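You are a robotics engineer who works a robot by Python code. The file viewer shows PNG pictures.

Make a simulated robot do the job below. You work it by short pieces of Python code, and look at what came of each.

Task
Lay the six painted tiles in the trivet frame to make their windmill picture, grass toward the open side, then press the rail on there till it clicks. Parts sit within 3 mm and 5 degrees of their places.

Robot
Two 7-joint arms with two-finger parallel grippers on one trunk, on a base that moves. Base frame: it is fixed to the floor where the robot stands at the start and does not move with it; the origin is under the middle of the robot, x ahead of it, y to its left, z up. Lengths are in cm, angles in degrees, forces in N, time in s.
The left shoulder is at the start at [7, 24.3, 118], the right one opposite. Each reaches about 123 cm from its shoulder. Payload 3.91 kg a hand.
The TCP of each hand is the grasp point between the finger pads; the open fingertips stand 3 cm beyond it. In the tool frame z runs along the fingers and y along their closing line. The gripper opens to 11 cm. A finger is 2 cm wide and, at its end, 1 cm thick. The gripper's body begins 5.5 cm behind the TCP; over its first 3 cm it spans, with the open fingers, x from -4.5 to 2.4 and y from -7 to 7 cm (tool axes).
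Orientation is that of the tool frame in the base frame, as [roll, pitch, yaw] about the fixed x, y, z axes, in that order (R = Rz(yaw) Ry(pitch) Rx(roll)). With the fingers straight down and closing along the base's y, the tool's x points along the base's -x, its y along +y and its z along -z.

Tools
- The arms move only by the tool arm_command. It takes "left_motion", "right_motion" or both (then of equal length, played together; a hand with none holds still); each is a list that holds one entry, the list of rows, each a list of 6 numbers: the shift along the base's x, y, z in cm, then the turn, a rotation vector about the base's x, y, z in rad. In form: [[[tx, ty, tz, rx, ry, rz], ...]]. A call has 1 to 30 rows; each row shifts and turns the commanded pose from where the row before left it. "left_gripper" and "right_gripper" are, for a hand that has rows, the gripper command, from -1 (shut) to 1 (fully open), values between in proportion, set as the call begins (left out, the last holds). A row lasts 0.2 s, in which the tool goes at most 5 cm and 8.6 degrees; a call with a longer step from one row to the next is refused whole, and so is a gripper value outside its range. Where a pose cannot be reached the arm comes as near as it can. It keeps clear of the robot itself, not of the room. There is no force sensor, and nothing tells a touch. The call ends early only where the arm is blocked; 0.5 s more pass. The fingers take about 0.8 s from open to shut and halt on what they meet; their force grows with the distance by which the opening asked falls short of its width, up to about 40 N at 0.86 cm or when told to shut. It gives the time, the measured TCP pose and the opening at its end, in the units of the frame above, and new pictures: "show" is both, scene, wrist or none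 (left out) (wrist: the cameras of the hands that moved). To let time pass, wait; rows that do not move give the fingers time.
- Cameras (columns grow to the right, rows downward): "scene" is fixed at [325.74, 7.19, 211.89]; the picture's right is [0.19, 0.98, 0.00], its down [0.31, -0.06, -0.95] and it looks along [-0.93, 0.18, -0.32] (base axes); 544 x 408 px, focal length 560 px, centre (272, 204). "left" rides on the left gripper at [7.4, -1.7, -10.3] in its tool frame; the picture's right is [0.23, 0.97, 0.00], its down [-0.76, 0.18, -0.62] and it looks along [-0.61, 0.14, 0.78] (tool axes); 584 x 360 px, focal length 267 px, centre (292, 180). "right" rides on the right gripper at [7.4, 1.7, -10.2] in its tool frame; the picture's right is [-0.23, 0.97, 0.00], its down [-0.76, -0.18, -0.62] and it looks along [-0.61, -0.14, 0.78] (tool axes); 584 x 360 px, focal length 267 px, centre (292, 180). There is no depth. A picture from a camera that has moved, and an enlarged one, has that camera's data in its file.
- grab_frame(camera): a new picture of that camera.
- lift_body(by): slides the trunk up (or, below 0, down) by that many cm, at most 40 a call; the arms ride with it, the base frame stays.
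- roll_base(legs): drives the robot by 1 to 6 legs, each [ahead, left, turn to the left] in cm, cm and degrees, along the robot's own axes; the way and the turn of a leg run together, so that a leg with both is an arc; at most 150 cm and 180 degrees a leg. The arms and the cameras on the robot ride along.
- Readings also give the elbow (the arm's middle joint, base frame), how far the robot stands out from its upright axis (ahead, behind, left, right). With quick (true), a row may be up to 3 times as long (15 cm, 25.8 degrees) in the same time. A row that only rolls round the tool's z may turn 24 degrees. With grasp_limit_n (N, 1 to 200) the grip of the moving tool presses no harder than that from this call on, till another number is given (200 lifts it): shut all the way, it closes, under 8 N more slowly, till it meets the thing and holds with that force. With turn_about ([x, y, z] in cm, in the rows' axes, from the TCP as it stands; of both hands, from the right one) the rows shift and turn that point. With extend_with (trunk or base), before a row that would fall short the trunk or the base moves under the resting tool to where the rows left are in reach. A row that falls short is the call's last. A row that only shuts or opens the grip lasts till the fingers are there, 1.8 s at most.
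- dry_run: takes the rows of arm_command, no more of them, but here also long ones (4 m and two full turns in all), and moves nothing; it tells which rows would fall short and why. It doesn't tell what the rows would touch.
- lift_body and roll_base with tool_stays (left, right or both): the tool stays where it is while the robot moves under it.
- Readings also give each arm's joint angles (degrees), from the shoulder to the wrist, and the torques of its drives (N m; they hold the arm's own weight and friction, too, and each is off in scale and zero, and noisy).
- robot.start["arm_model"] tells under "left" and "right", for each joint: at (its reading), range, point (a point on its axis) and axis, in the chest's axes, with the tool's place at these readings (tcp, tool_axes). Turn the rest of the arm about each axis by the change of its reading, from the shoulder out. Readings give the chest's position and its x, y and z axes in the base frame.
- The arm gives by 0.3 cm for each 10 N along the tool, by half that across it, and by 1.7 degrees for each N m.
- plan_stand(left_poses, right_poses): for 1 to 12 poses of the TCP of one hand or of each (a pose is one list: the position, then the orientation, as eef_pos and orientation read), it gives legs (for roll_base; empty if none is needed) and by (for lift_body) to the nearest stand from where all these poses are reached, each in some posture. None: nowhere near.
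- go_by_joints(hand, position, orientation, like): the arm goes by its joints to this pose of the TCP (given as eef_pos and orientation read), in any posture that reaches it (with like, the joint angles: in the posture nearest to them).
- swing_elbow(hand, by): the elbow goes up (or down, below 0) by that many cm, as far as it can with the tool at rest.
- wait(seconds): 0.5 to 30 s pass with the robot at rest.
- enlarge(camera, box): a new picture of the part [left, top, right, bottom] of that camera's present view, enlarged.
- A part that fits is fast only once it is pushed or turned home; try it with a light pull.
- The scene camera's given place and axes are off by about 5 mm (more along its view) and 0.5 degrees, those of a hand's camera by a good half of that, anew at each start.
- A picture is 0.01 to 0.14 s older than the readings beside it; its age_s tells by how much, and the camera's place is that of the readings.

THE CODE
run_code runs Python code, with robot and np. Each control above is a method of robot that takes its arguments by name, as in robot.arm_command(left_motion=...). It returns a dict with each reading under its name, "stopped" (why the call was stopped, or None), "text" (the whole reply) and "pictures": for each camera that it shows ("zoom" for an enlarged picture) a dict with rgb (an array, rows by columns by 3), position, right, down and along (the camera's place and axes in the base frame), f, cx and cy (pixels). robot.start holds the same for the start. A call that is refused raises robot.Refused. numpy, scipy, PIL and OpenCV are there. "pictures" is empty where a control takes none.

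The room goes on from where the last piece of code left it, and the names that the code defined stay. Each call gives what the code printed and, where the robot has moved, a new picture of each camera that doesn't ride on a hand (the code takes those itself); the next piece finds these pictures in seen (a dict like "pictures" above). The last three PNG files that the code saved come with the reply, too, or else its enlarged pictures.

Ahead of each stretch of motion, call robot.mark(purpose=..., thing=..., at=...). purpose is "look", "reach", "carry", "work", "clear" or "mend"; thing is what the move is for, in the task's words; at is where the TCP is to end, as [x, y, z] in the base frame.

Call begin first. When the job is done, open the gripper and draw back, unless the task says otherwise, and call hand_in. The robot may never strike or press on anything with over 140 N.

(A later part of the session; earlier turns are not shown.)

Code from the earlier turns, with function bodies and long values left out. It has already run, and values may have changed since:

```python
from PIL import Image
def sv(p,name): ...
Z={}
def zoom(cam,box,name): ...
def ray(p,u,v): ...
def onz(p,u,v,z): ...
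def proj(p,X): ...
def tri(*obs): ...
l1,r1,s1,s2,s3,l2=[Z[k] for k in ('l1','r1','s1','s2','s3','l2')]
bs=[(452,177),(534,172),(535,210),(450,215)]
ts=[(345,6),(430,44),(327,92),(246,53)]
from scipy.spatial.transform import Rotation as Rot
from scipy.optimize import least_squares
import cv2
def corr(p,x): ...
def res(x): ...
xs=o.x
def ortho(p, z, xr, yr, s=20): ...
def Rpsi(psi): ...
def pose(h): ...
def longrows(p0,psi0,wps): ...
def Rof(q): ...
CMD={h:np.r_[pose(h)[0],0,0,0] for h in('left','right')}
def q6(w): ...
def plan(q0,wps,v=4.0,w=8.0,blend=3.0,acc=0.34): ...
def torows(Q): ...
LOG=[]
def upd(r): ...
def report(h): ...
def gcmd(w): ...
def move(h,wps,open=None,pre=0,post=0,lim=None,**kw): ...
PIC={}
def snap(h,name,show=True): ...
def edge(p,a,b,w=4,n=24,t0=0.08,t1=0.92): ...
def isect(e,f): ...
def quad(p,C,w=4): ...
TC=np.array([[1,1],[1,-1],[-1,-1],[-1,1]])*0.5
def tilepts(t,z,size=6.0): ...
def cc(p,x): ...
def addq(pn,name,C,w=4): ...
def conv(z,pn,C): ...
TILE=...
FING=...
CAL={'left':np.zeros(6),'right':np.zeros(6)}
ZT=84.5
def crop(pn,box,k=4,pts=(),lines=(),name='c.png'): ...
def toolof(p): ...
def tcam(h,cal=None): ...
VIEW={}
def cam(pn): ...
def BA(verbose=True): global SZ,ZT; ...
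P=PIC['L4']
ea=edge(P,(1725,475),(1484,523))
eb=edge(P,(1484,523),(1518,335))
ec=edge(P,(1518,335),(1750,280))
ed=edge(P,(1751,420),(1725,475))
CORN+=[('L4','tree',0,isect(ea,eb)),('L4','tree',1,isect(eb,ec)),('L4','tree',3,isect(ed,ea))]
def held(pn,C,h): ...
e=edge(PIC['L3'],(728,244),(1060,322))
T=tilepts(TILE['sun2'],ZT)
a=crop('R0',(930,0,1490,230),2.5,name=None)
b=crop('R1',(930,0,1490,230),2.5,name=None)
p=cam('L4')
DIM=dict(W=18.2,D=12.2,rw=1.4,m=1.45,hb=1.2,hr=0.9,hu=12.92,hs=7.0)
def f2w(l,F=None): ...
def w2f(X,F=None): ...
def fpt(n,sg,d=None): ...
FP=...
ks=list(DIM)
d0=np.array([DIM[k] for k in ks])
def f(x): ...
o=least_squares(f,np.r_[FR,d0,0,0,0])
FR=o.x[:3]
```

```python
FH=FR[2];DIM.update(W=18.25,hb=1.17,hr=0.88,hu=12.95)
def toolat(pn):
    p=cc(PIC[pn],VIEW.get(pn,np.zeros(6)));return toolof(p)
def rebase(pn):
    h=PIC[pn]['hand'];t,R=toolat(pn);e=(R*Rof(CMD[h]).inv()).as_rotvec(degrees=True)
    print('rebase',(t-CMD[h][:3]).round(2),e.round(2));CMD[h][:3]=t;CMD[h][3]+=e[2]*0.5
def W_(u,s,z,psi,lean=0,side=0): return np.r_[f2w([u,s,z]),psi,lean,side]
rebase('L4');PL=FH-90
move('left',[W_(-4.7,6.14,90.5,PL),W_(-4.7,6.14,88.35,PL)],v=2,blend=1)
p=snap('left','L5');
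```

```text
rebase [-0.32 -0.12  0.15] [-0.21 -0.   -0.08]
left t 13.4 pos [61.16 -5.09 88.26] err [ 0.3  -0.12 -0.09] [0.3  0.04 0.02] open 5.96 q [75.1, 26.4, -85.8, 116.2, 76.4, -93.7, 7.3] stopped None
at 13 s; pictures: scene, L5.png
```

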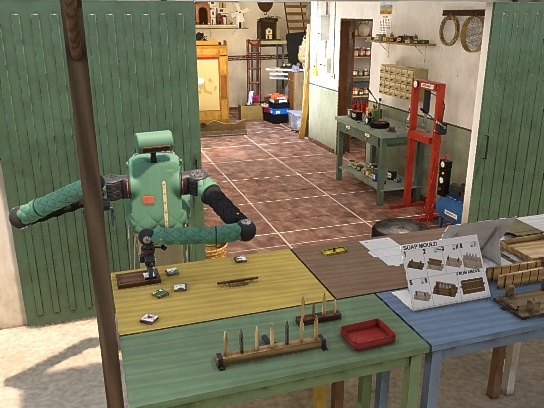

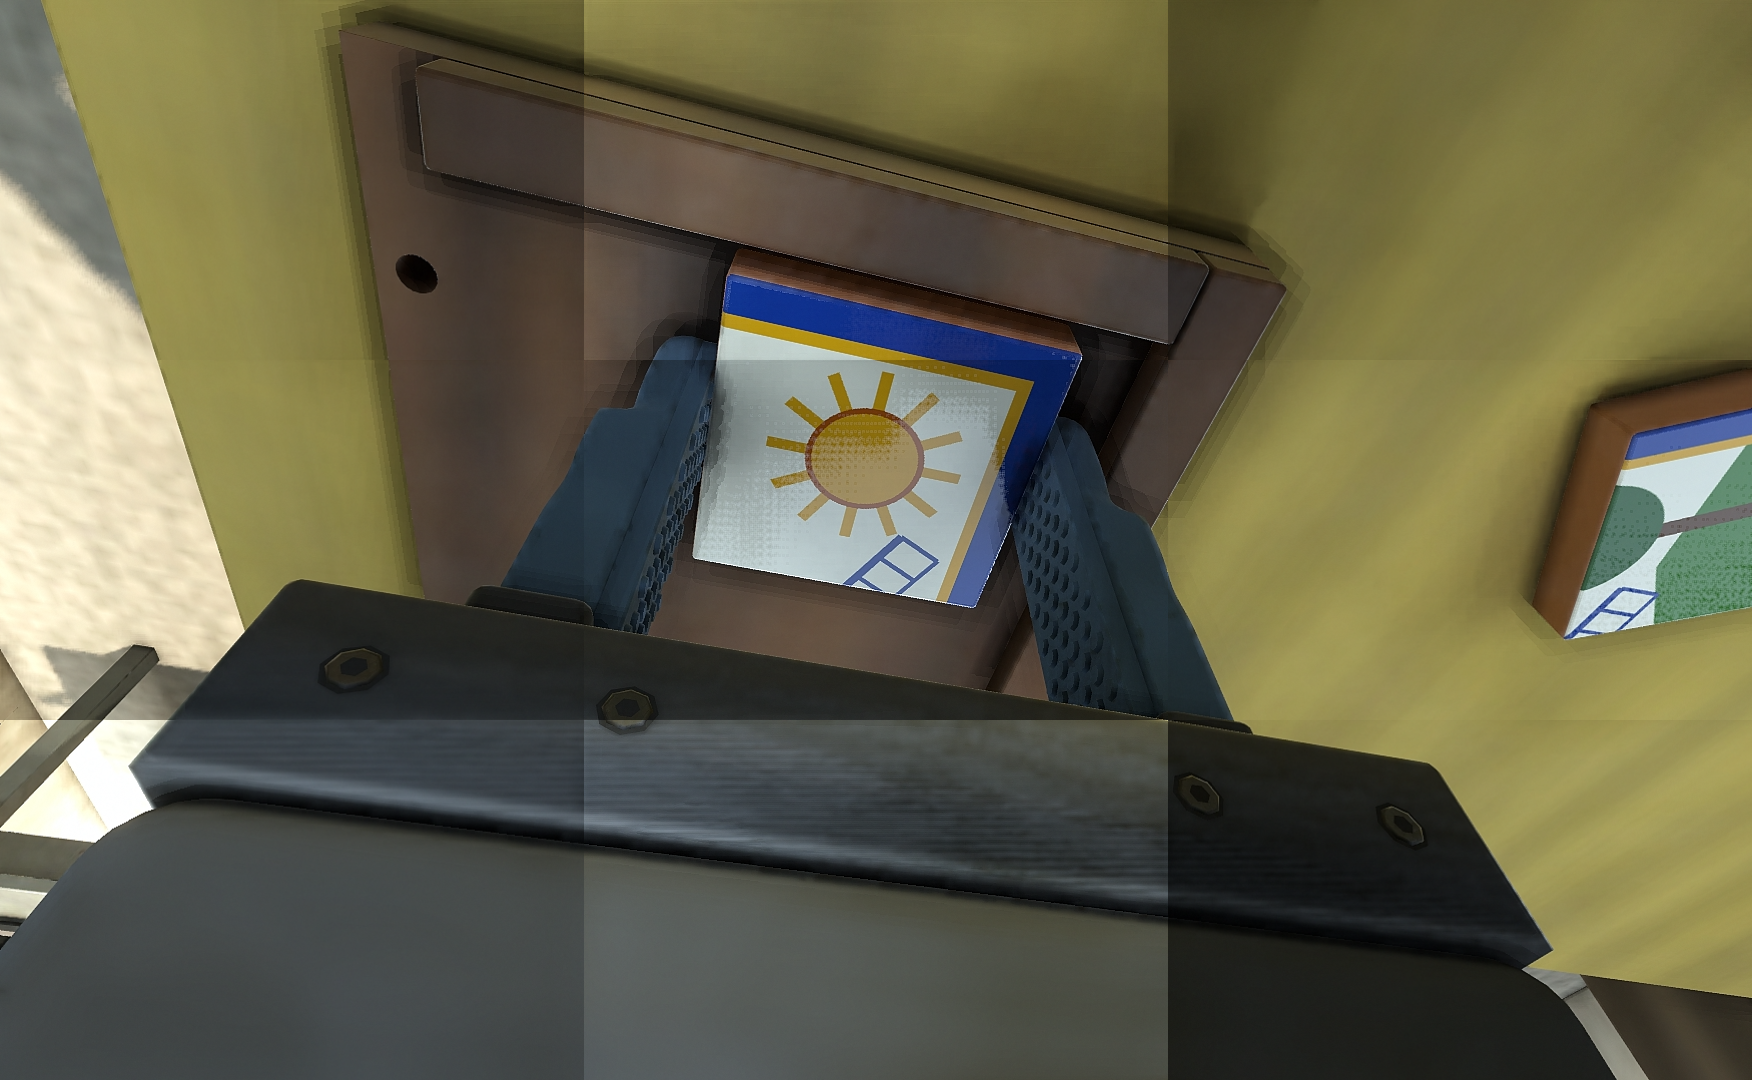

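```python
def locate(pn,fp,tiles=(),lines=()):
    # correct this view so that the frame (at FR) fits
    P=PIC[pn];cal=CAL[P['hand']]
    def f(x):
        p=cc(P,cal+x)
        r=[(proj(p,f2w(fpt(n,s)))-c)/1.0 for n,s,c in fp]
        for A,B,e in lines:
            a,b=proj(p,f2w(np.array([A,B])));n=np.array([a[1]-b[1],b[0]-a[0]]);n/=np.linalg.norm(n);r.append(np.array([(e[0]-a)@n,(e[1]-a)@n])/0.7)
        for X,c in tiles:r.append((proj(p,X)-c).ravel()/1.0)
        return np.concatenate(r+[x/[.002,.003,.003,.15,.15,.1]])
    o=least_squares(f,np.zeros(6),loss='soft_l1',f_scale=1.5);VIEW[pn]=o.x
    print('view',np.degrees(o.x[:3]).round(2),o.x[3:].round(2),'res',o.fun[:-6].round(1))
def toolat(pn):
    # true tool pose from the corrected camera
    p=cam(pn);tc=tcam(p['hand']);B=np.stack([p['right'],p['down'],p['along']],1);M=np.stack([tc['right'],tc['down'],tc['along']],1)
    R=Rot.from_matrix(B@M.T);return p['position']-R.apply(tc['position']),R
def heldinframe(pn,H):
    t,R=toolat(pn);c=np.array([[3,3,0],[3,-3,0],[-3,-3,0],[-3,3,0]],float)
    X=w2f(t+R.apply(Rot.from_rotvec(np.radians(H[3:])).apply(c)+H[:3]))
    X=X[np.lexsort((-X[:,1].round(-0),-np.sign(X[:,0]-X[:,0].mean())))]
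    print('tcp in frame',w2f(t).round(2),'tile top corners (u,s,z)',X.round(2).tolist(),'centre',X.mean(0).round(2));return X
def fline(pn,A,B,t0=.1,t1=.9,w=5):
    a,b=proj(cam(pn),f2w(np.array([A,B])));return (A,B,edge(PIC[pn],a,b,w,t0=t0,t1=t1))
fp=[('bn',1,(340,29)),('rno',1,(416,69)),('rni',1,(426,169)),('rfi',1,(1173,345)),('rfo',1,(1210,266)),('fo',1,(1287,285)),('hole',1,(416.5,274))]
locate('L5',fp)
ln=[fline('L5',fpt('rni',1),fpt('rfi',1),w=3)]
locate('L5',fp,lines=ln)
H=held('L5',[(1082,356),(975,607),(693,558),(727,275)],'left');heldinframe('L5',H)
print(w2f(CMD['left'][:3]))
```

```text
view [ 0.02 -0.02  0.09] [ 0.02  0.1  -0.11] res [-1.3  1.2  0.1 -3.1  0.8  0.9 -1.9 -0.3  0.3  0.1  1.   0.6  0.3 -0.7]
view [ 0.02 -0.02  0.06] [ 0.02  0.1  -0.11] res [-1.2  1.1  0.1 -3.2  0.8  0.8 -2.  -0.   0.2  0.3  0.9  1.   0.3 -0.8 -0.2  0.7]
held [-0.27  0.01  1.96  0.02 -0.19 -0.02] res [ 0.   0.1 -0.1 -0.1  0.2  0.1 -0.1 -0.1  0.  -0.1]
tcp in frame [-4.57  6.04 88.25] tile top corners (u,s,z) [[-1.56, 8.79, 86.3], [-1.56, 2.79, 86.3], [-7.56, 8.78, 86.29], [-7.56, 2.78, 86.29]] centre [-4.56  5.78 86.29]
[-4.7   6.14 88.35]
at 13 s; pictures: none, as the robot has not moved
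```

```python
rebase('L5')
c=w2f(CMD['left'][:3])
move('left',[W_(c[0]-0.15,c[1]+0.37,c[2]-0.13,PL)],v=1)
p=snap('left','L6',False)
fp=[(n,s,np.array(proj(cam('L6'),f2w(fpt(n,s))))) for n,s in[('hole',1)]]
def allfl(pn,sg,w=9):
    return [fline(pn,fpt('rni',sg),fpt('rfi',sg),w=w)]
sv(p,'L6.png')
```

```text
rebase [ 0.14 -0.08 -0.1 ] [ 0.24 -0.04  0.03]
left t 14.0 pos [60.89 -4.82 88.19] err [ 0.09 -0.11  0.07] [ 0.21 -0.07 -0.08] open 5.96 q [75.1, 26.6, -85.7, 116.5, 76.4, -93.7, 7.3] stopped None
at 14 s; pictures: scene, L6.png
```

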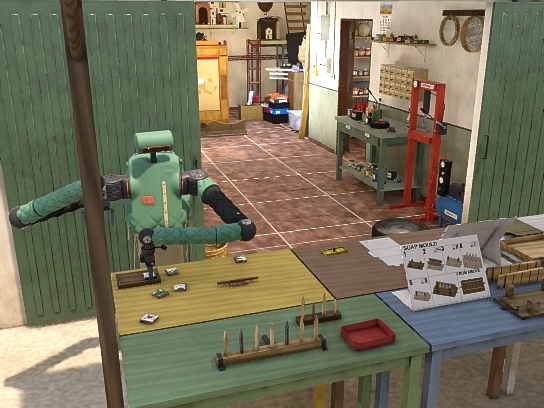

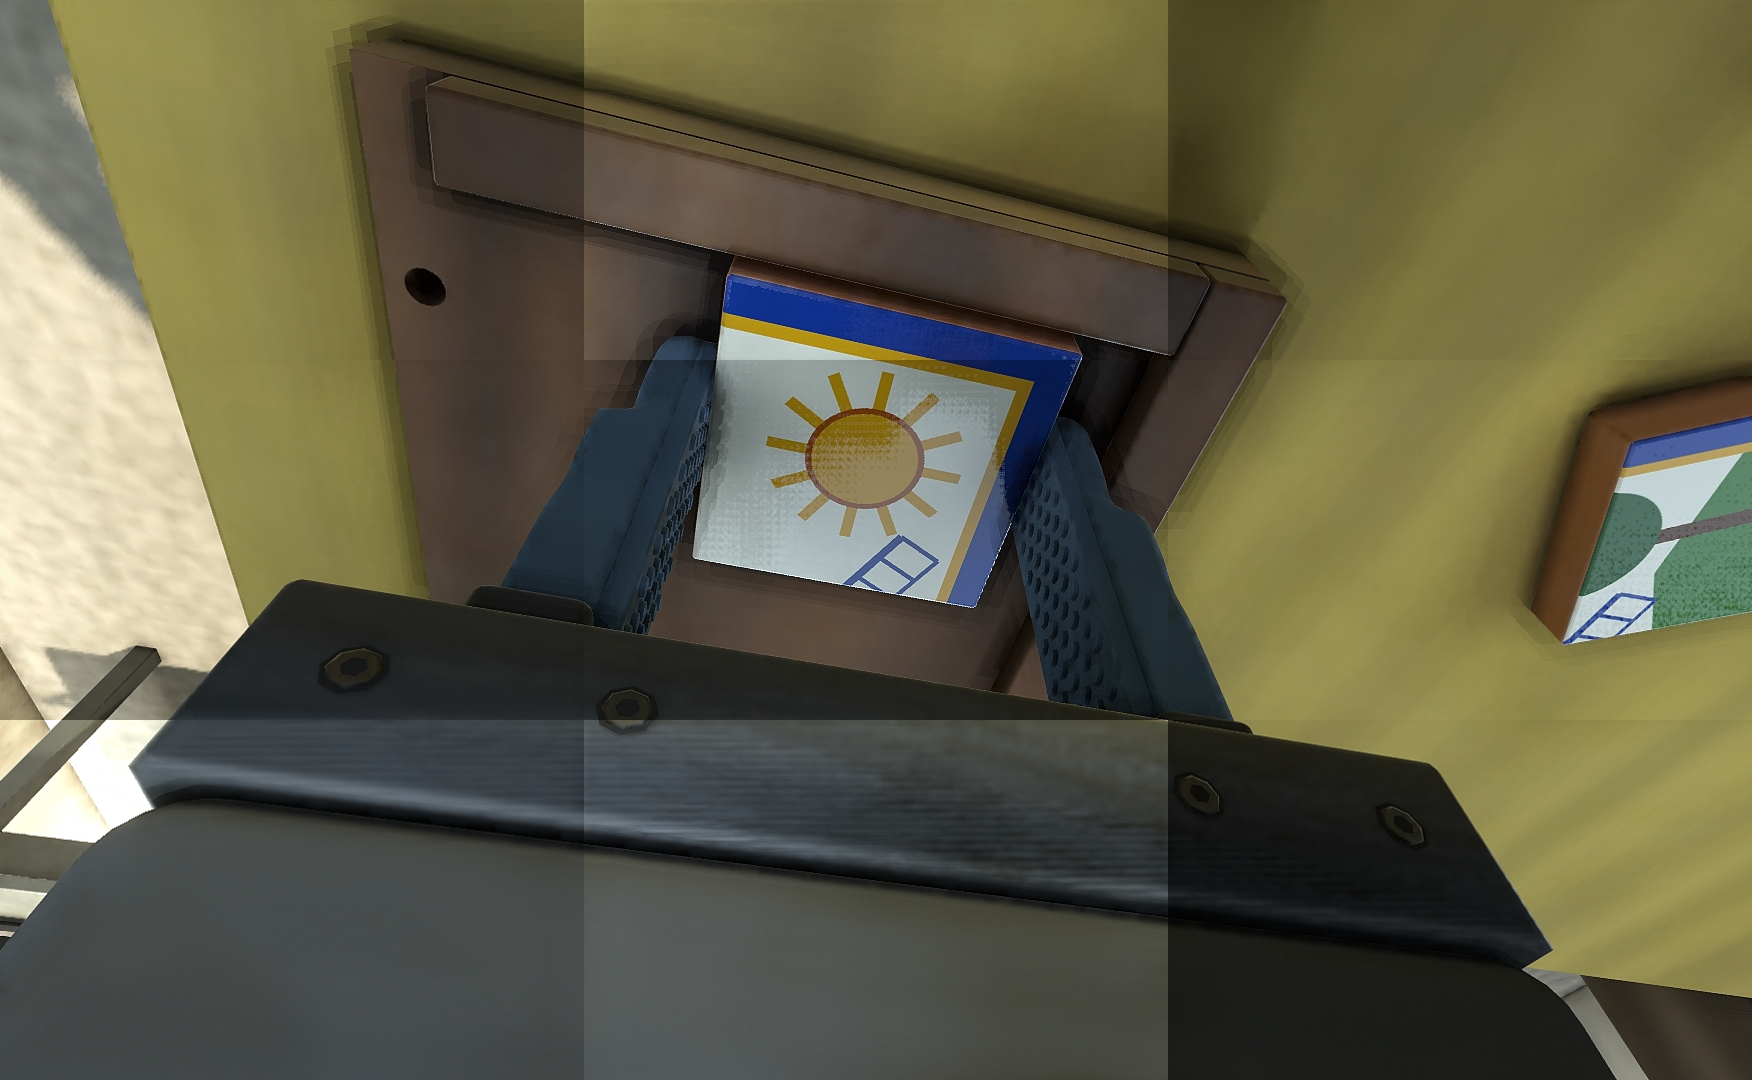

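```python
fp=[('bn',1,(349,47)),('rno',1,(426,87)),('rni',1,(435,185)),('rfi',1,(1174,356)),('rfo',1,(1211,279)),('fo',1,(1287,298)),('hole',1,(425.3,286.7))]
locate('L6',fp)
ln=[fline('L6',fpt('rni',1),fpt('rfi',1),w=3,t1=.42)]
locate('L6',fp,lines=ln)
H=held('L6',[(1082,356),(975,607),(693,558),(727,275)],'left');heldinframe('L6',H)
print(w2f(CMD['left'][:3]))
```

```text
view [ 0.    0.02 -0.08] [-0.04  0.05 -0.11] res [-0.3  1.3 -0.1 -2.7  0.9  0.9 -1.6  0.   0.2 -0.1  1.1 -0.  -0.4 -0.3]
view [ 0.01  0.02 -0.12] [-0.03  0.05 -0.11] res [-0.2  1.  -0.1 -2.9  0.9  0.8 -1.7  0.4  0.1  0.3  1.   0.4 -0.5 -0.5 -0.4  1.4]
held [-0.27  0.01  1.96  0.   -0.17 -0.01] res [ 0.   0.  -0.  -0.   0.1  0.  -0.  -0.   0.  -0.1]
tcp in frame [-4.69  6.24 88.25] tile top corners (u,s,z) [[-1.68, 8.98, 86.3], [-1.68, 2.98, 86.3], [-7.68, 8.98, 86.28], [-7.68, 2.98, 86.28]] centre [-4.68  5.98 86.29]
[-4.71910592  6.41252044 88.12248318]
at 14 s; pictures: none, as the robot has not moved
```

```python
rebase('L6')
c=w2f(CMD['left'][:3])
move('left',[W_(c[0],c[1]+0.2,c[2]-0.08,PL)],v=1)
p=snap('left','L7',False)
a=crop('L6',(380,150,800,330),3,name=None);b=crop('L7',(380,150,800,330),3,name=None);Image.fromarray(np.vstack([a,b])).save('c.png')
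def track(pa,pb,c,r=22,s=40):
    A=cv2.cvtColor(PIC[pa]['rgb'],cv2.COLOR_RGB2GRAY).astype(np.float32);B=cv2.cvtColor(PIC[pb]['rgb'],cv2.COLOR_RGB2GRAY).astype(np.float32)
    A=cv2.copyMakeBorder(A,100,100,100,100,cv2.BORDER_REPLICATE);B=cv2.copyMakeBorder(B,100,100,100,100,cv2.BORDER_REPLICATE)
    x,y=int(c[0])+100,int(c[1])+100;m=cv2.matchTemplate(B[y-r-s:y+r+s,x-r-s:x+r+s],A[y-r:y+r,x-r:x+r],cv2.TM_CCOEFF_NORMED)
    j,i=np.unravel_index(m.argmax(),m.shape);sub=lambda a,b,c:0.5*(a-c)/(a-2*b+c)
    return np.array(c)+[i-s+sub(*m[j,i-1:i+2]),j-s+sub(*m[j-1:j+2,i])]
fp7=[(n,s,track('L6','L7',c)) for n,s,c in fp];print([(f[2]-g[2]).round(1) for f,g in zip(fp7,fp)])
locate('L7',fp7);H=held('L7',[(1082,356),(975,607),(693,558),(727,275)],'left');heldinframe('L7',H);
```

```text
rebase [ 0.05 -0.17  0.13] [ 0.2  -0.13 -0.02]
left t 14.6 pos [60.86 -4.72 88.21] err [ 0.04 -0.04  0.04] [ 0.2   0.03 -0.08] open 5.96 q [75.0, 26.9, -85.7, 116.7, 76.4, -93.6, 7.4] stopped None
[array([ 4., 10.]), array([ 4.2, 10.2]), array([3.2, 8.9]), array([-2. ,  7.3]), array([-2.2,  8.2]), array([-2.4,  7.8]), array([2.9, 7.2])]
view [-0.01  0.09  0.03] [0.01 0.13 0.01] res [ 0.1  1.6 -0.9 -2.4  1.   0.9 -1.6  0.   0.1 -0.1  1.1  0.2  0.  -0.8]
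held [-0.27  0.01  1.95 -0.   -0.17 -0.01] res [ 0.  -0.  -0.1  0.   0.1  0.  -0.  -0.  -0.  -0.1]
tcp in frame [-4.71  6.37 88.26] tile top corners (u,s,z) [[-1.7, 9.11, 86.29], [-1.71, 3.11, 86.3], [-7.7, 9.11, 86.3], [-7.71, 3.11, 86.31]] centre [-4.71  6.11 86.3 ]
at 15 s; pictures: scene, c.png
```

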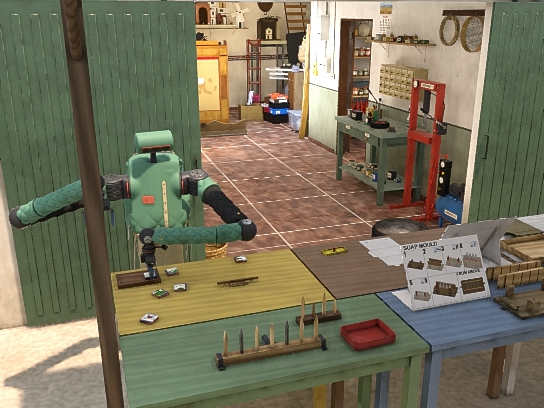

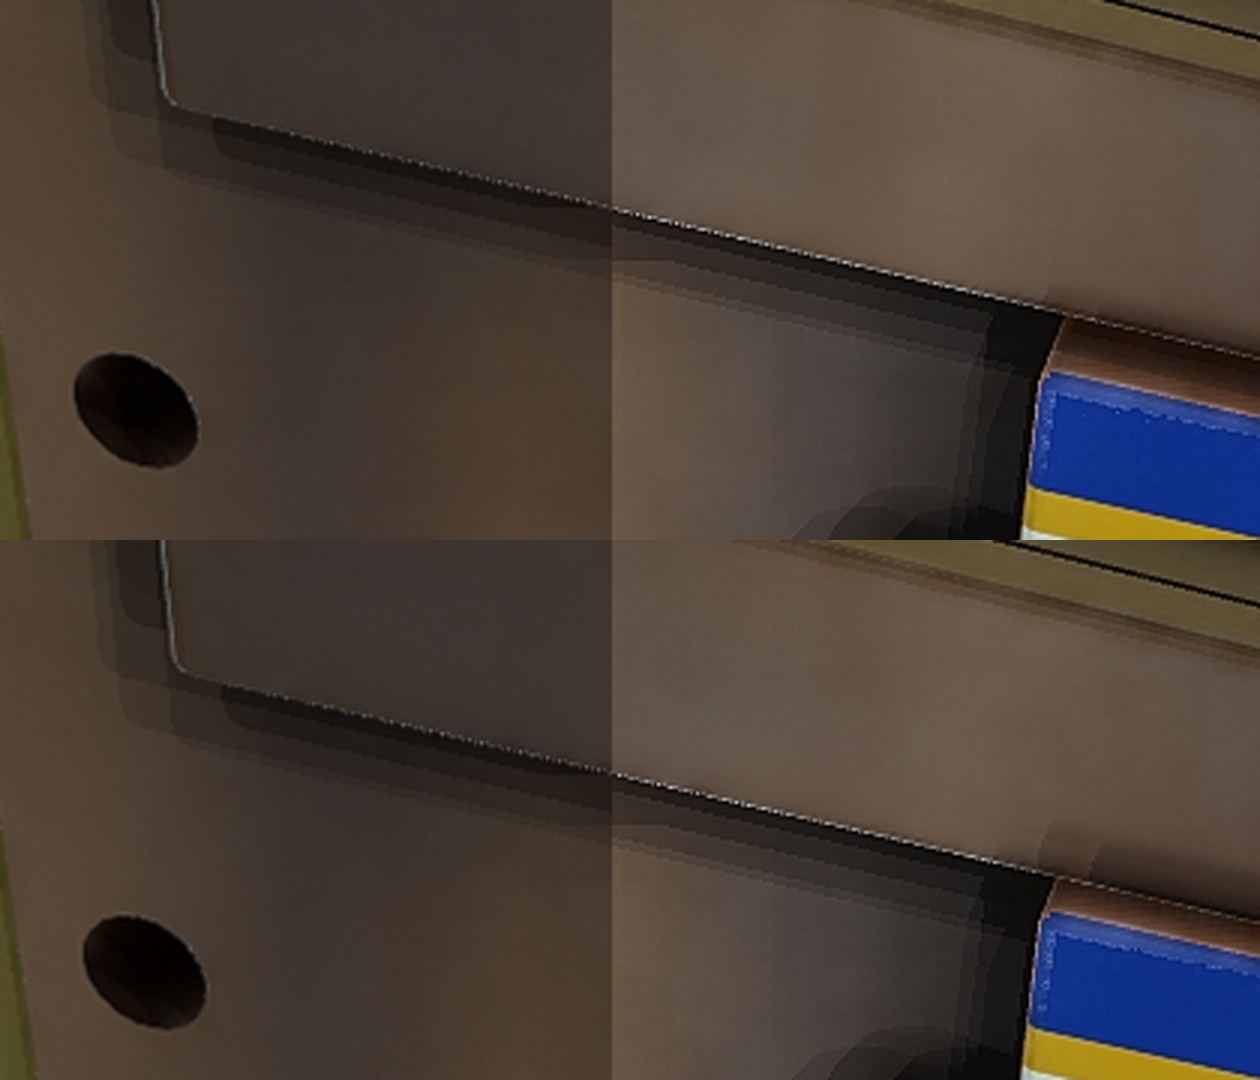

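```python
def tipq(u,s,z,psi,lean,w):
    l=np.radians(lean);return W_(u+w/2*np.cos(l)-3.03*np.sin(l),s,z+w/2*np.sin(l)+3.03*np.cos(l),psi,lean)
ZB=85.1
rebase('L7');c=w2f(CMD['left'][:3])
move('left',[],open=6.7,post=1)
robot.mark(purpose='work',thing='sun tile',at=f2w([-3.2,6.15,89]).tolist())
move('left',[tipq(c[0]-3.3,6.15,ZB+0.6,PL,10,6.7),tipq(-6.0,6.2,ZB+0.6,PL,10,6.7)],v=0.9,w=5,blend=0.3,acc=.5)
p=snap('left','L8');
```

```text
rebase [-0.01 -0.07  0.09] [ 0.07  0.06 -0.09]
left t 15.3 pos [60.79 -4.54 88.27] err [-0.02  0.2   0.01] [-0.1  -0.01 -0.04] open 6.71 q [75.0, 26.9, -85.7, 116.8, 76.4, -93.6, 7.3] stopped None
left t 17.5 pos [62.49 -4.35 89.01] err [ 0.19  0.35 -0.26] [0.2  0.03 0.02] open 6.71 q [76.9, 26.8, -87.6, 118.7, 67.7, -94.2, 9.3] stopped None
at 18 s; pictures: scene, L8.png
```

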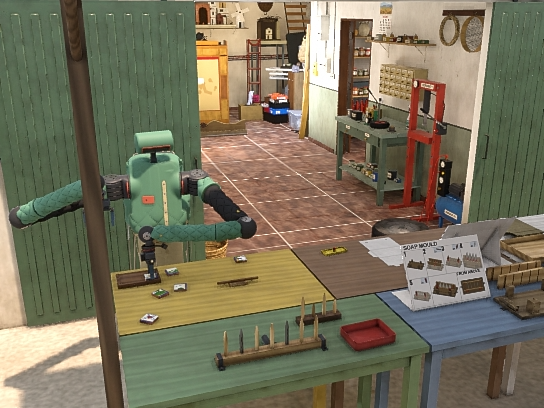

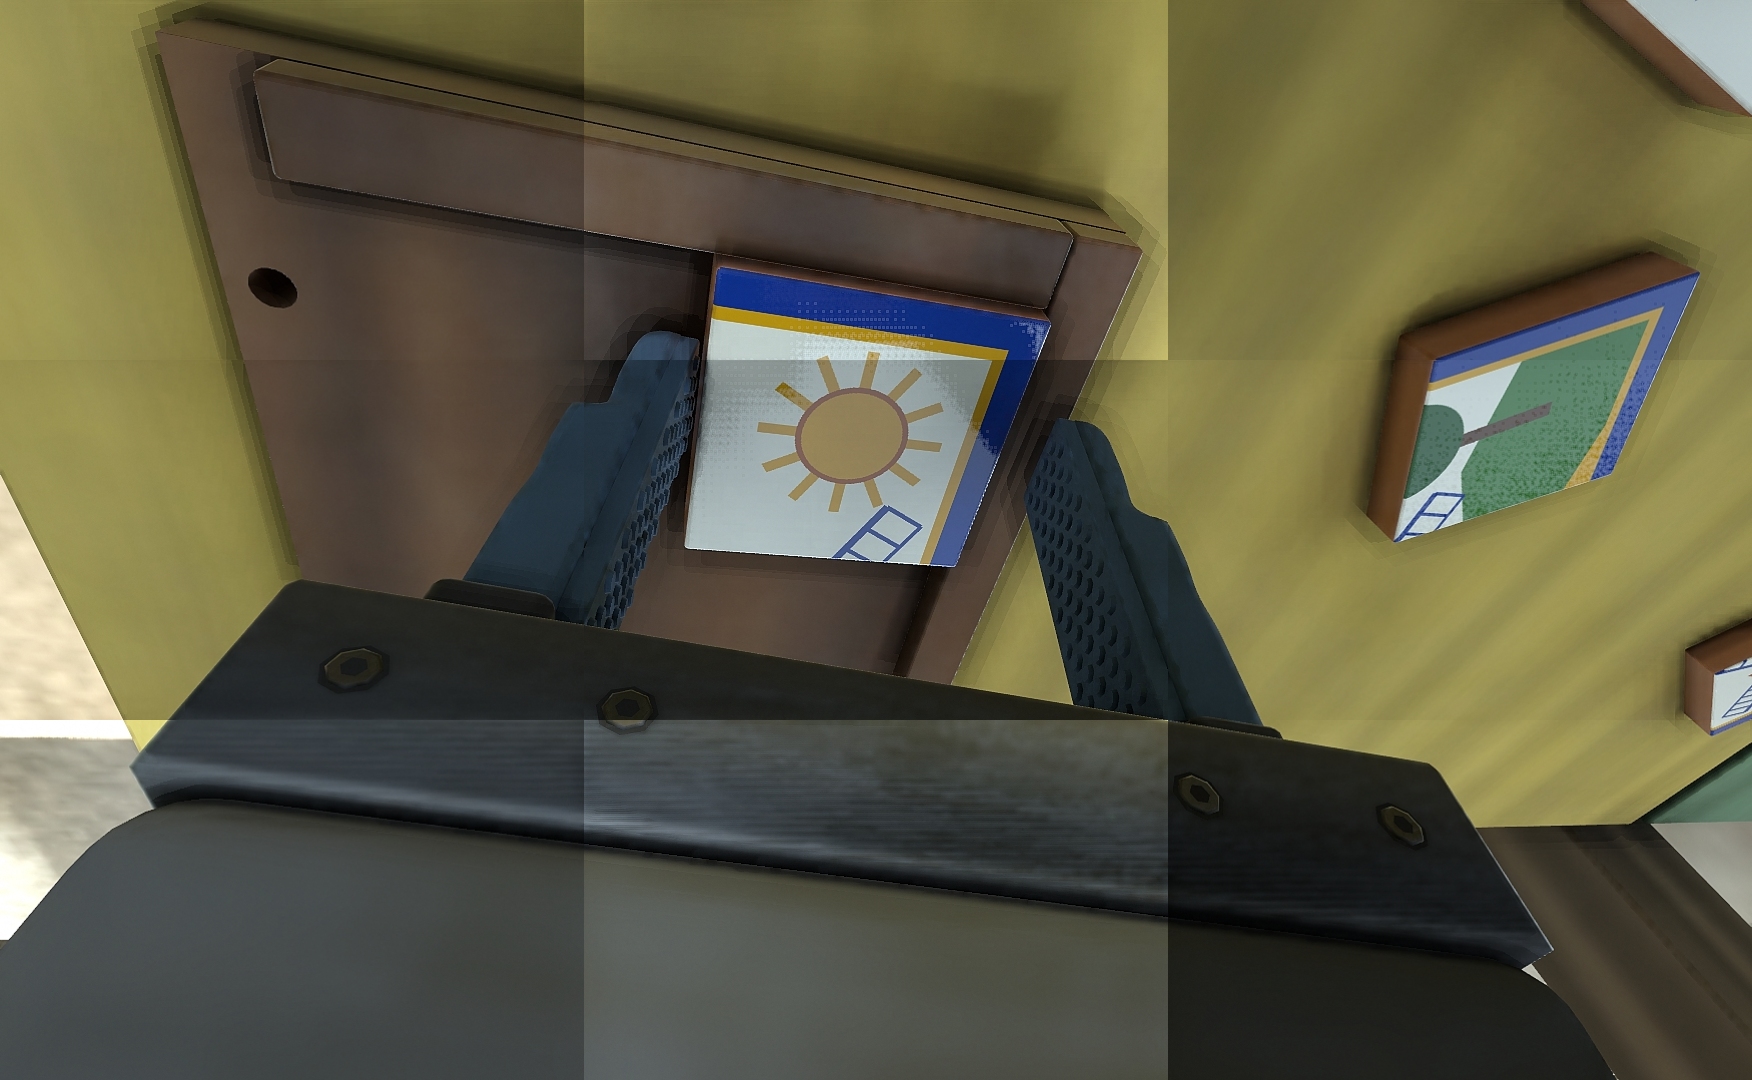

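```python
CMD['left'][:4]+=[0.14,0.44,-0.27,0.08]
addq('L8','tree',[(1395,542),(1433,360),(1699,273),(1611,476)])
fp8=[('bn',1,(158,33)),('rno',1,(254,73)),('rni',1,(275,177)),('rfi',1,(1047,309)),('rfo',1,(1074,235)),('fo',1,(1142,249)),('hole',1,(272.7,287.7))]
BA()
p=cam('L8')
for n,s,c in fp8:
    X=fpt(n,s);print(n,(w2f(onz(p,*c,X[2]))-X).round(2))
c=quad(PIC['L8'],[(1051,322),(955,566),(685,548),(719,267)]);X=np.array([w2f(onz(p,*u,ZT+1.2)) for u in c]);print(X.round(2))
locate('L8',fp8);p=cam('L8');X=np.array([w2f(onz(p,*u,86.3)) for u in c]);print(X.round(2))
print(w2f(toolat('L8')[0]),w2f(CMD['left'][:3]))
```

```text
L8 tree [[1393.2, 543.5], [1434.2, 359.2], [1703.3, 270.3], [1610.1, 475.3]]
L [ 0.02  0.   -0.27] [ 0.06 -0.04 -0.43] [0.03 0.06 0.11] R [-0.12  0.21  0.05] [ 0.02  0.09 -0.06] [0.16 0.18 0.19]
ZT,size,fw,fy,fz [85.004  5.999  0.959  0.07   3.035] [0.135 0.015 0.015 0.032 0.08 ] cost 13.2
{'bird': [74.65, 9.56, 177.02], 'mb': [47.43, 43.02, 96.65], 'sun': [61.6, 35.39, 139.87], 'sun2': [58.5, 29.38, 139.11], 'tree': [79.24, -0.24, -142.16]}
{'railA': [76.21, 27.37, 85.91], 'railB': [77.4, 27.56, 86.13]}
big residuals {}
bn [0.2  0.08 0.  ]
rno [0.16 0.06 0.  ]
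rni [0.14 0.13 0.  ]
rfi [0.1 0.1 0. ]
rfo [0.07 0.06 0.  ]
fo [0.03 0.05 0.  ]
hole [0.15 0.11 0.  ]
[[ 0.12  9.13 86.2 ]
 [ 0.1   3.14 86.2 ]
 [-5.89  3.17 86.2 ]
 [-5.86  9.15 86.2 ]]
view [ 0.03 -0.05 -0.09] [-0.07  0.1  -0.08] res [-2.1 -0.3 -0.2 -2.1  2.1  3.  -2.2  0.9 -0.4 -0.3  1.2 -0.3  1.   0.2]
[[ 0.01  9.09 86.3 ]
 [-0.    3.1  86.3 ]
 [-5.99  3.11 86.3 ]
 [-5.97  9.1  86.3 ]]
[-3.2240277   6.41479898 89.08159322] [-3.0237036   6.61454922 88.99568889]
at 18 s; pictures: none, as the robot has not moved
```

```python
FP+=[('L8',n,s,c) for n,s,c in fp8]
# scene camera recalibrated on the measured tiles
sp=[(tilepts(TILE['bird'],ZT),s1,bs),(tilepts(TILE['tree'],ZT),s3,ts[3:]+ts[:3]),(tilepts(TILE['mb'],ZT),Z['c'],[(321,150),(364,220),(195,239),(152,172)]),(tilepts(TILE['sun'],ZT),s2,[(273,152),(335,168),(294,197),(229,181)])]
f=lambda x:np.concatenate([((proj(corr(p,x),X)-c)/p['f']*280/0.06).ravel() for X,p,c in sp]+[x[:3]/0.009,x[3:]/0.7])
o=least_squares(f,xs,loss='soft_l1');xs=o.x;print(o.fun.round(1))
def fittile(p,c,z,t0):
    o=least_squares(lambda t:(proj(p,tilepts(t,z))-c).ravel(),t0);print(o.x.round(2),o.fun.round(1));return o.x
TILE['mt']=fittile(corr(s3,xs),np.array([(246,361),(122,337),(199,268),(319,292)]),ZT,TILE['mt'])
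TILE['sheep']=fittile(corr(Z['a'],xs),np.array([(123,183),(301,149),(353,219),(175,254)]),ZT,TILE['sheep'])
print(proj(cam('L8'),tilepts(TILE['mt'],ZT)))
def move2(Q,opens={},delay={}):
    Q={h:np.vstack([q[:1]]*delay.get(h,0)+[q]) for h,q in Q.items()};n=max(len(q) for q in Q.values())
    Q={h:np.vstack([q]+[q[-1:]]*(n-len(q))) for h,q in Q.items()};rows={h:torows(q) for h,q in Q.items()}
    for i in range(0,n-1,30):
        a={h+'_motion':[rows[h][i:i+30]] for h in Q}
        for h,w in opens.items():a[h+'_gripper']=gcmd(w)
        r=robot.arm_command(**a);upd(r);LOG.append(r['text'])
        for h in Q:CMD[h]=Q[h][min(i+30,n-1)].copy()
        if r['stopped']:print(r['text']);break
    for h in Q:report(h)
c=w2f(CMD['left'][:3]);m=TILE['mb'];t=TILE['mt']
QL=plan(CMD['left'],[W_(c[0]-0.9,c[1],95,PL,8),(m[0],m[1],96,m[2]-90),(m[0],m[1],93.5,m[2]-90)],blend=[3,2])
QR=plan(CMD['right'],[(t[0],t[1],98,t[2]-90),(t[0],t[1],93,t[2]-90)],blend=3)
print(len(QL),len(QR))
print(robot.dry_run(left_motion=[torows(QL)])['text']);print(robot.dry_run(right_motion=[torows(QR)])['text'])
```

```text
[-0.4  0.6  0.9 -0.  -0.5 -0.4 -0.2  0.5 -1.2 -1.2  2.9 -0.4  0.7  0.8 -0.3  0.2 -0.1 -0.1  1.4 -0.9  0.3  1.1  0.2 -0.  -2.6 -0.5  1.4 -0.5 -0.4  0.8 -1.6
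  0.1 -0.4 -0.4  0.2  1.6 -1.2 -0. ]
[102.51  -5.21 -30.88] [ 0.   0.4 -1.  -0.5 -1.   0.1  1.9 -0.1]
[  55.82    5.88 -165.24] [ 0.  -0.2 -0.3 -0.9  1.3  0.1 -1.1  1. ]
[[1875.79214894  665.79996542]
 [1711.53664608  736.51000546]
 [1715.60257592  673.66918414]
 [1900.73542269  590.18423568]]
18 20
every row is in reach
every row is in reach
at 18 s; pictures: scene
```

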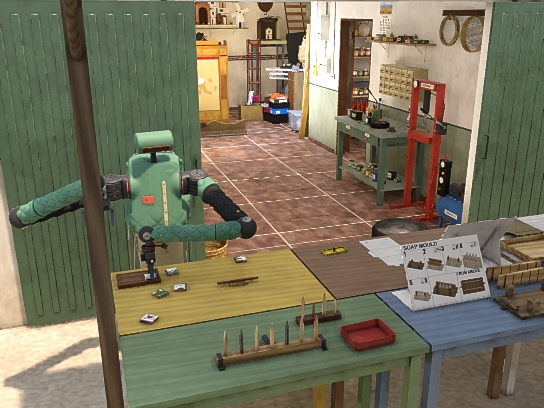

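```python
robot.mark(purpose='reach',thing='windmill sails tile',at=[t[0],t[1],87.0])
move2({'left':QL,'right':QR},opens={'left':8.6,'right':8.6},delay={'right':2})
snap('right','R2');snap('left','L9');
```

```text
left t 22.9 pos [47.5  42.88 93.32] err [ 0.07 -0.14 -0.18] [-0.1  -0.01 -0.15] open 8.64 q [67.4, 89.0, -74.4, 138.7, 83.8, -85.4, 56.4] stopped None
right t 22.9 pos [102.32  -5.12  93.23] err [-0.19  0.09  0.23] [-0.1  -0.17  0.18] open 8.62 q [85.0, 14.2, -85.3, 53.3, -96.2, 89.4, -20.3] stopped None
at 23 s; pictures: scene, R2.png, L9.png
```

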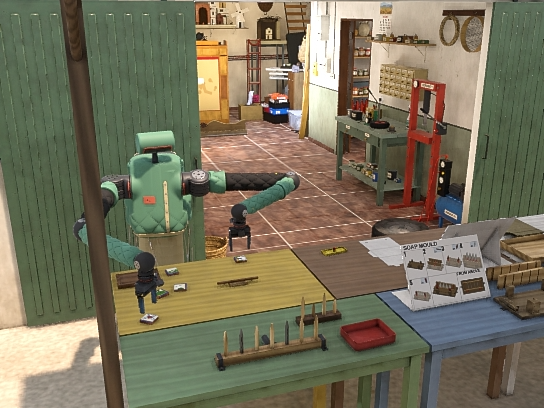

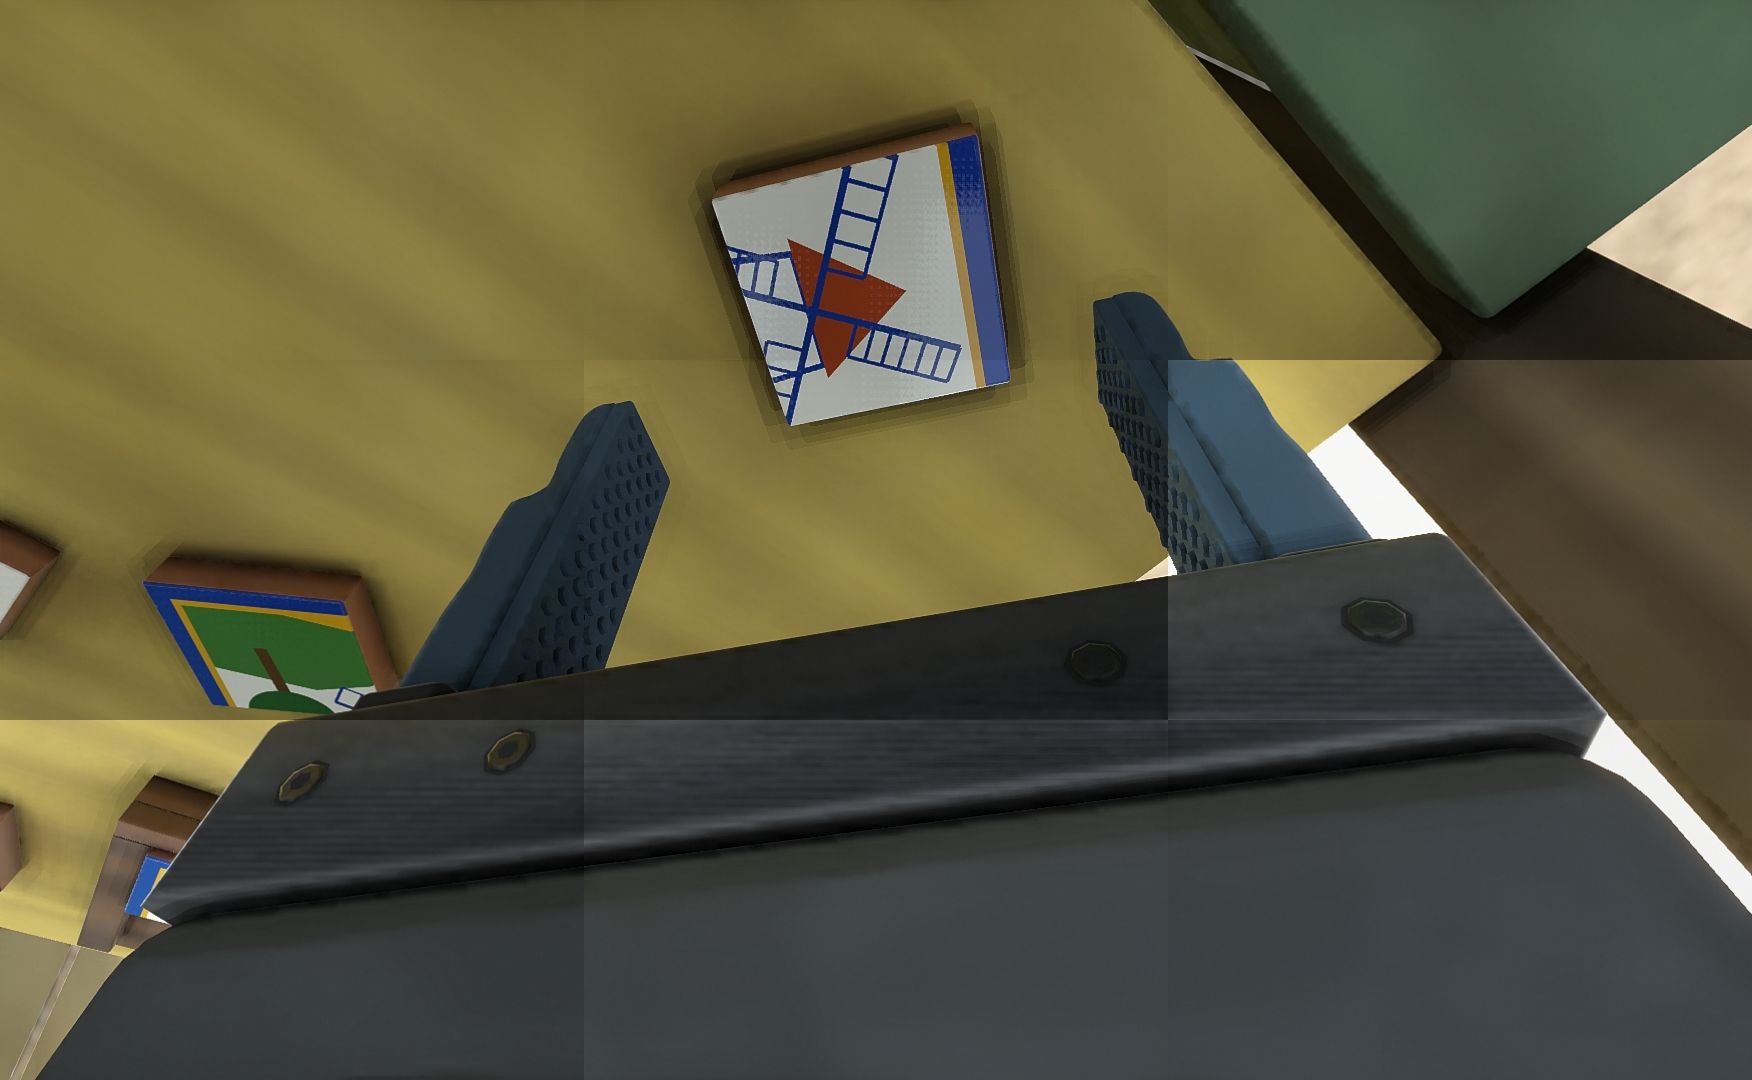

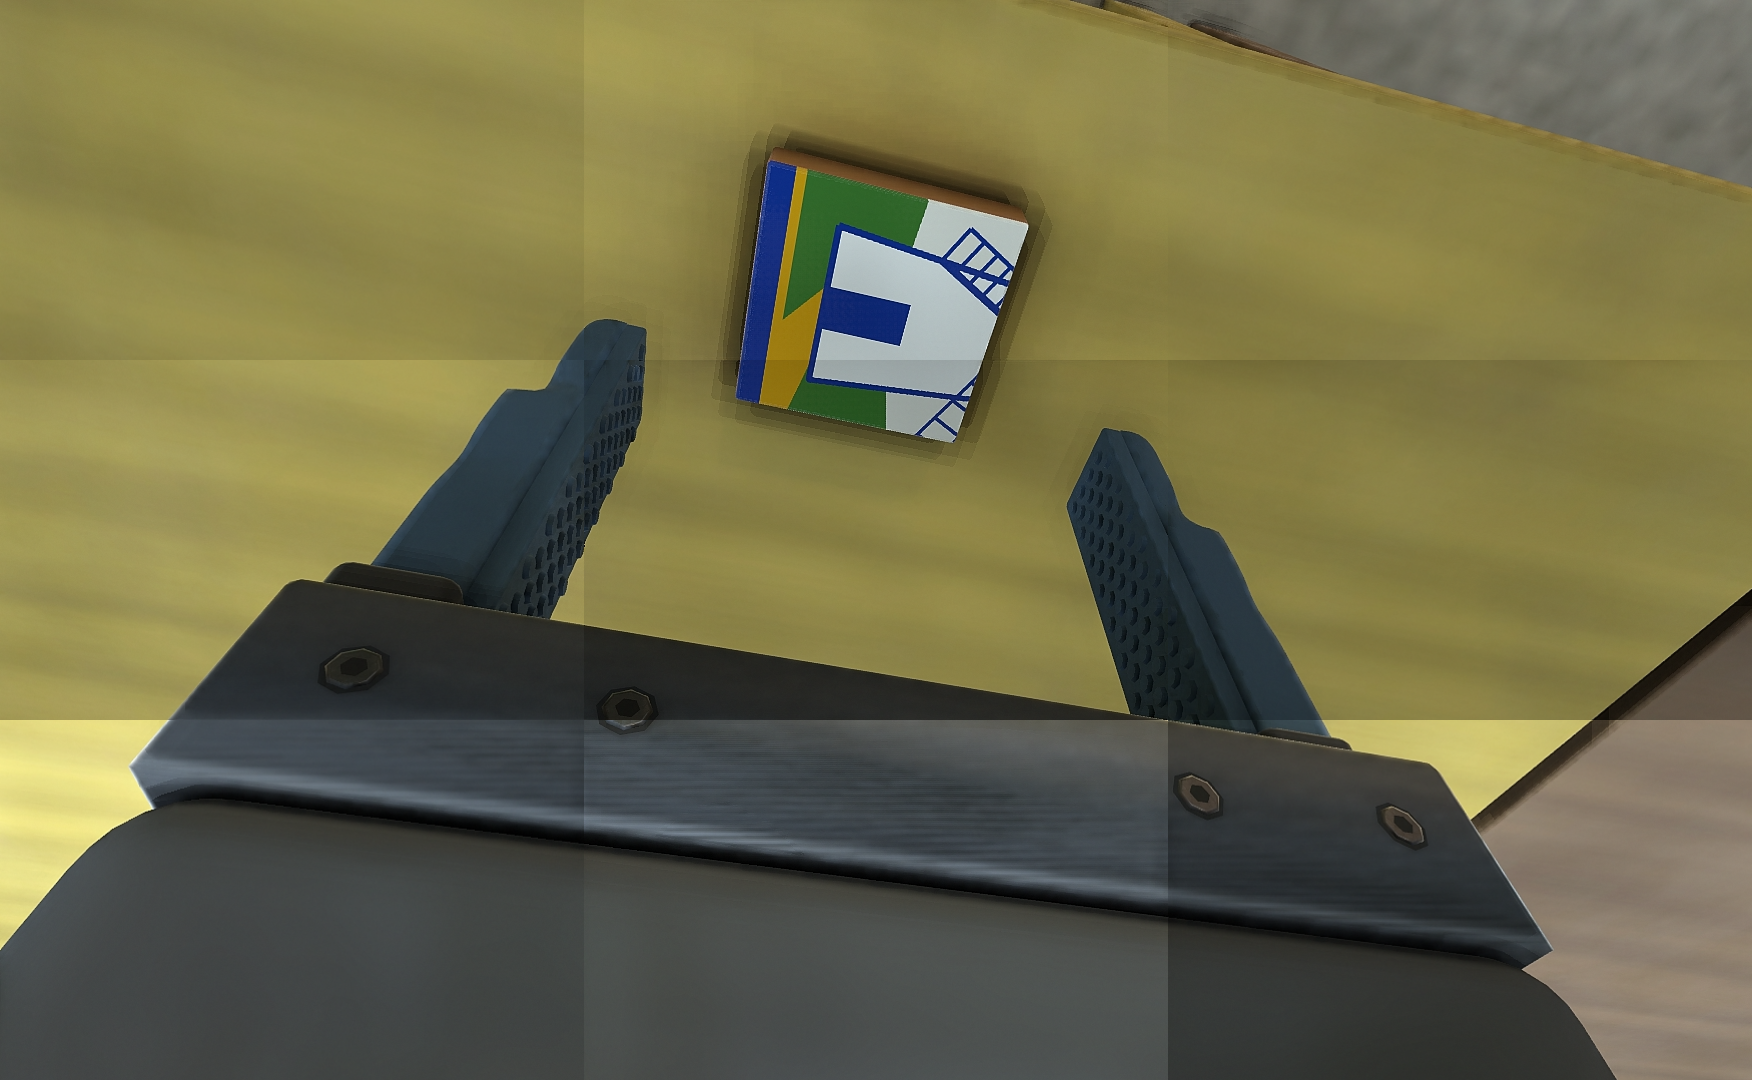

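```python
addq('R2','mt',[(976,134),(1011,381),(790,426),(712,201)])
addq('L9','mb',[(1029,224),(955,442),(736,398),(769,160)])
P=PIC['R2']
ea=edge(P,(213,704),(144,582));eb=edge(P,(144,582),(345,602));ec=edge(P,(345,602),(376,690));ed=edge(P,(213,704),(330,713),w=3)
CORN+=[('R2','tree',2,isect(ea,eb)),('R2','tree',3,isect(eb,ec)),('R2','tree',1,isect(ed,ea))]
FING+=[('R2',1,-1,(632,401)),('R2',-1,-1,(670,482)),('R2',1,1,(1093,301))]
BA()
print(CMD['right'],toolat('R2')[0],CMD['left'],toolat('L9')[0])
```

```text
R2 mt [[978.2, 133.8], [1011.6, 382.2], [788.3, 426.6], [710.6, 199.4]]
L9 mb [[1029.6, 223.9], [954.2, 443.7], [734.4, 398.9], [767.5, 159.6]]
L [ 0.01  0.05 -0.3 ] [ 0.05 -0.06 -0.44] [0.03 0.06 0.1 ] R [-0.01  0.05 -0.16] [ 0.22  0.39 -0.22] [0.04 0.07 0.11]
ZT,size,fw,fy,fz [85.076  5.981  0.964  0.077  3.071] [0.113 0.01  0.013 0.026 0.092] cost 20.9
{'bird': [74.61, 9.58, 177.06], 'mb': [47.45, 42.9, 96.7], 'mt': [102.38, -5.18, -31.02], 'sun': [61.58, 35.32, 139.94], 'sun2': [58.49, 29.34, 139.16], 'tree': [79.2, -0.19, -142.08]}
{'railA': [76.15, 27.34, 85.97], 'railB': [77.34, 27.53, 86.19]}
big residuals {}
[ 102.5070403    -5.21476347   93.         -120.87697334    0.            0.        ] [102.2728029   -5.09677416  93.13479046] [47.42843778 43.0172518  93.5         6.64900264  0.          0.        ] [47.40492963 42.94346829 93.26716441]
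at 23 s; pictures: none, as the robot has not moved
```

```python
CMD['right'][:3]+=[-0.2,0.1,0.17];CMD['left'][:3]+=[0.0,-0.08,-0.15]
t=TILE['mt']
move('right',[(t[0],t[1],87.2,t[2]-90)],v=3)
snap('right','R3');
```

```text
right t 24.2 pos [102.43  -5.27  87.22] err [ 0.05 -0.09  0.02] [-0.1  -0.17  0.32] open 8.62 q [82.0, 13.6, -86.4, 51.6, -97.4, 86.0, -21.2] stopped None
at 24 s; pictures: scene, R3.png
```

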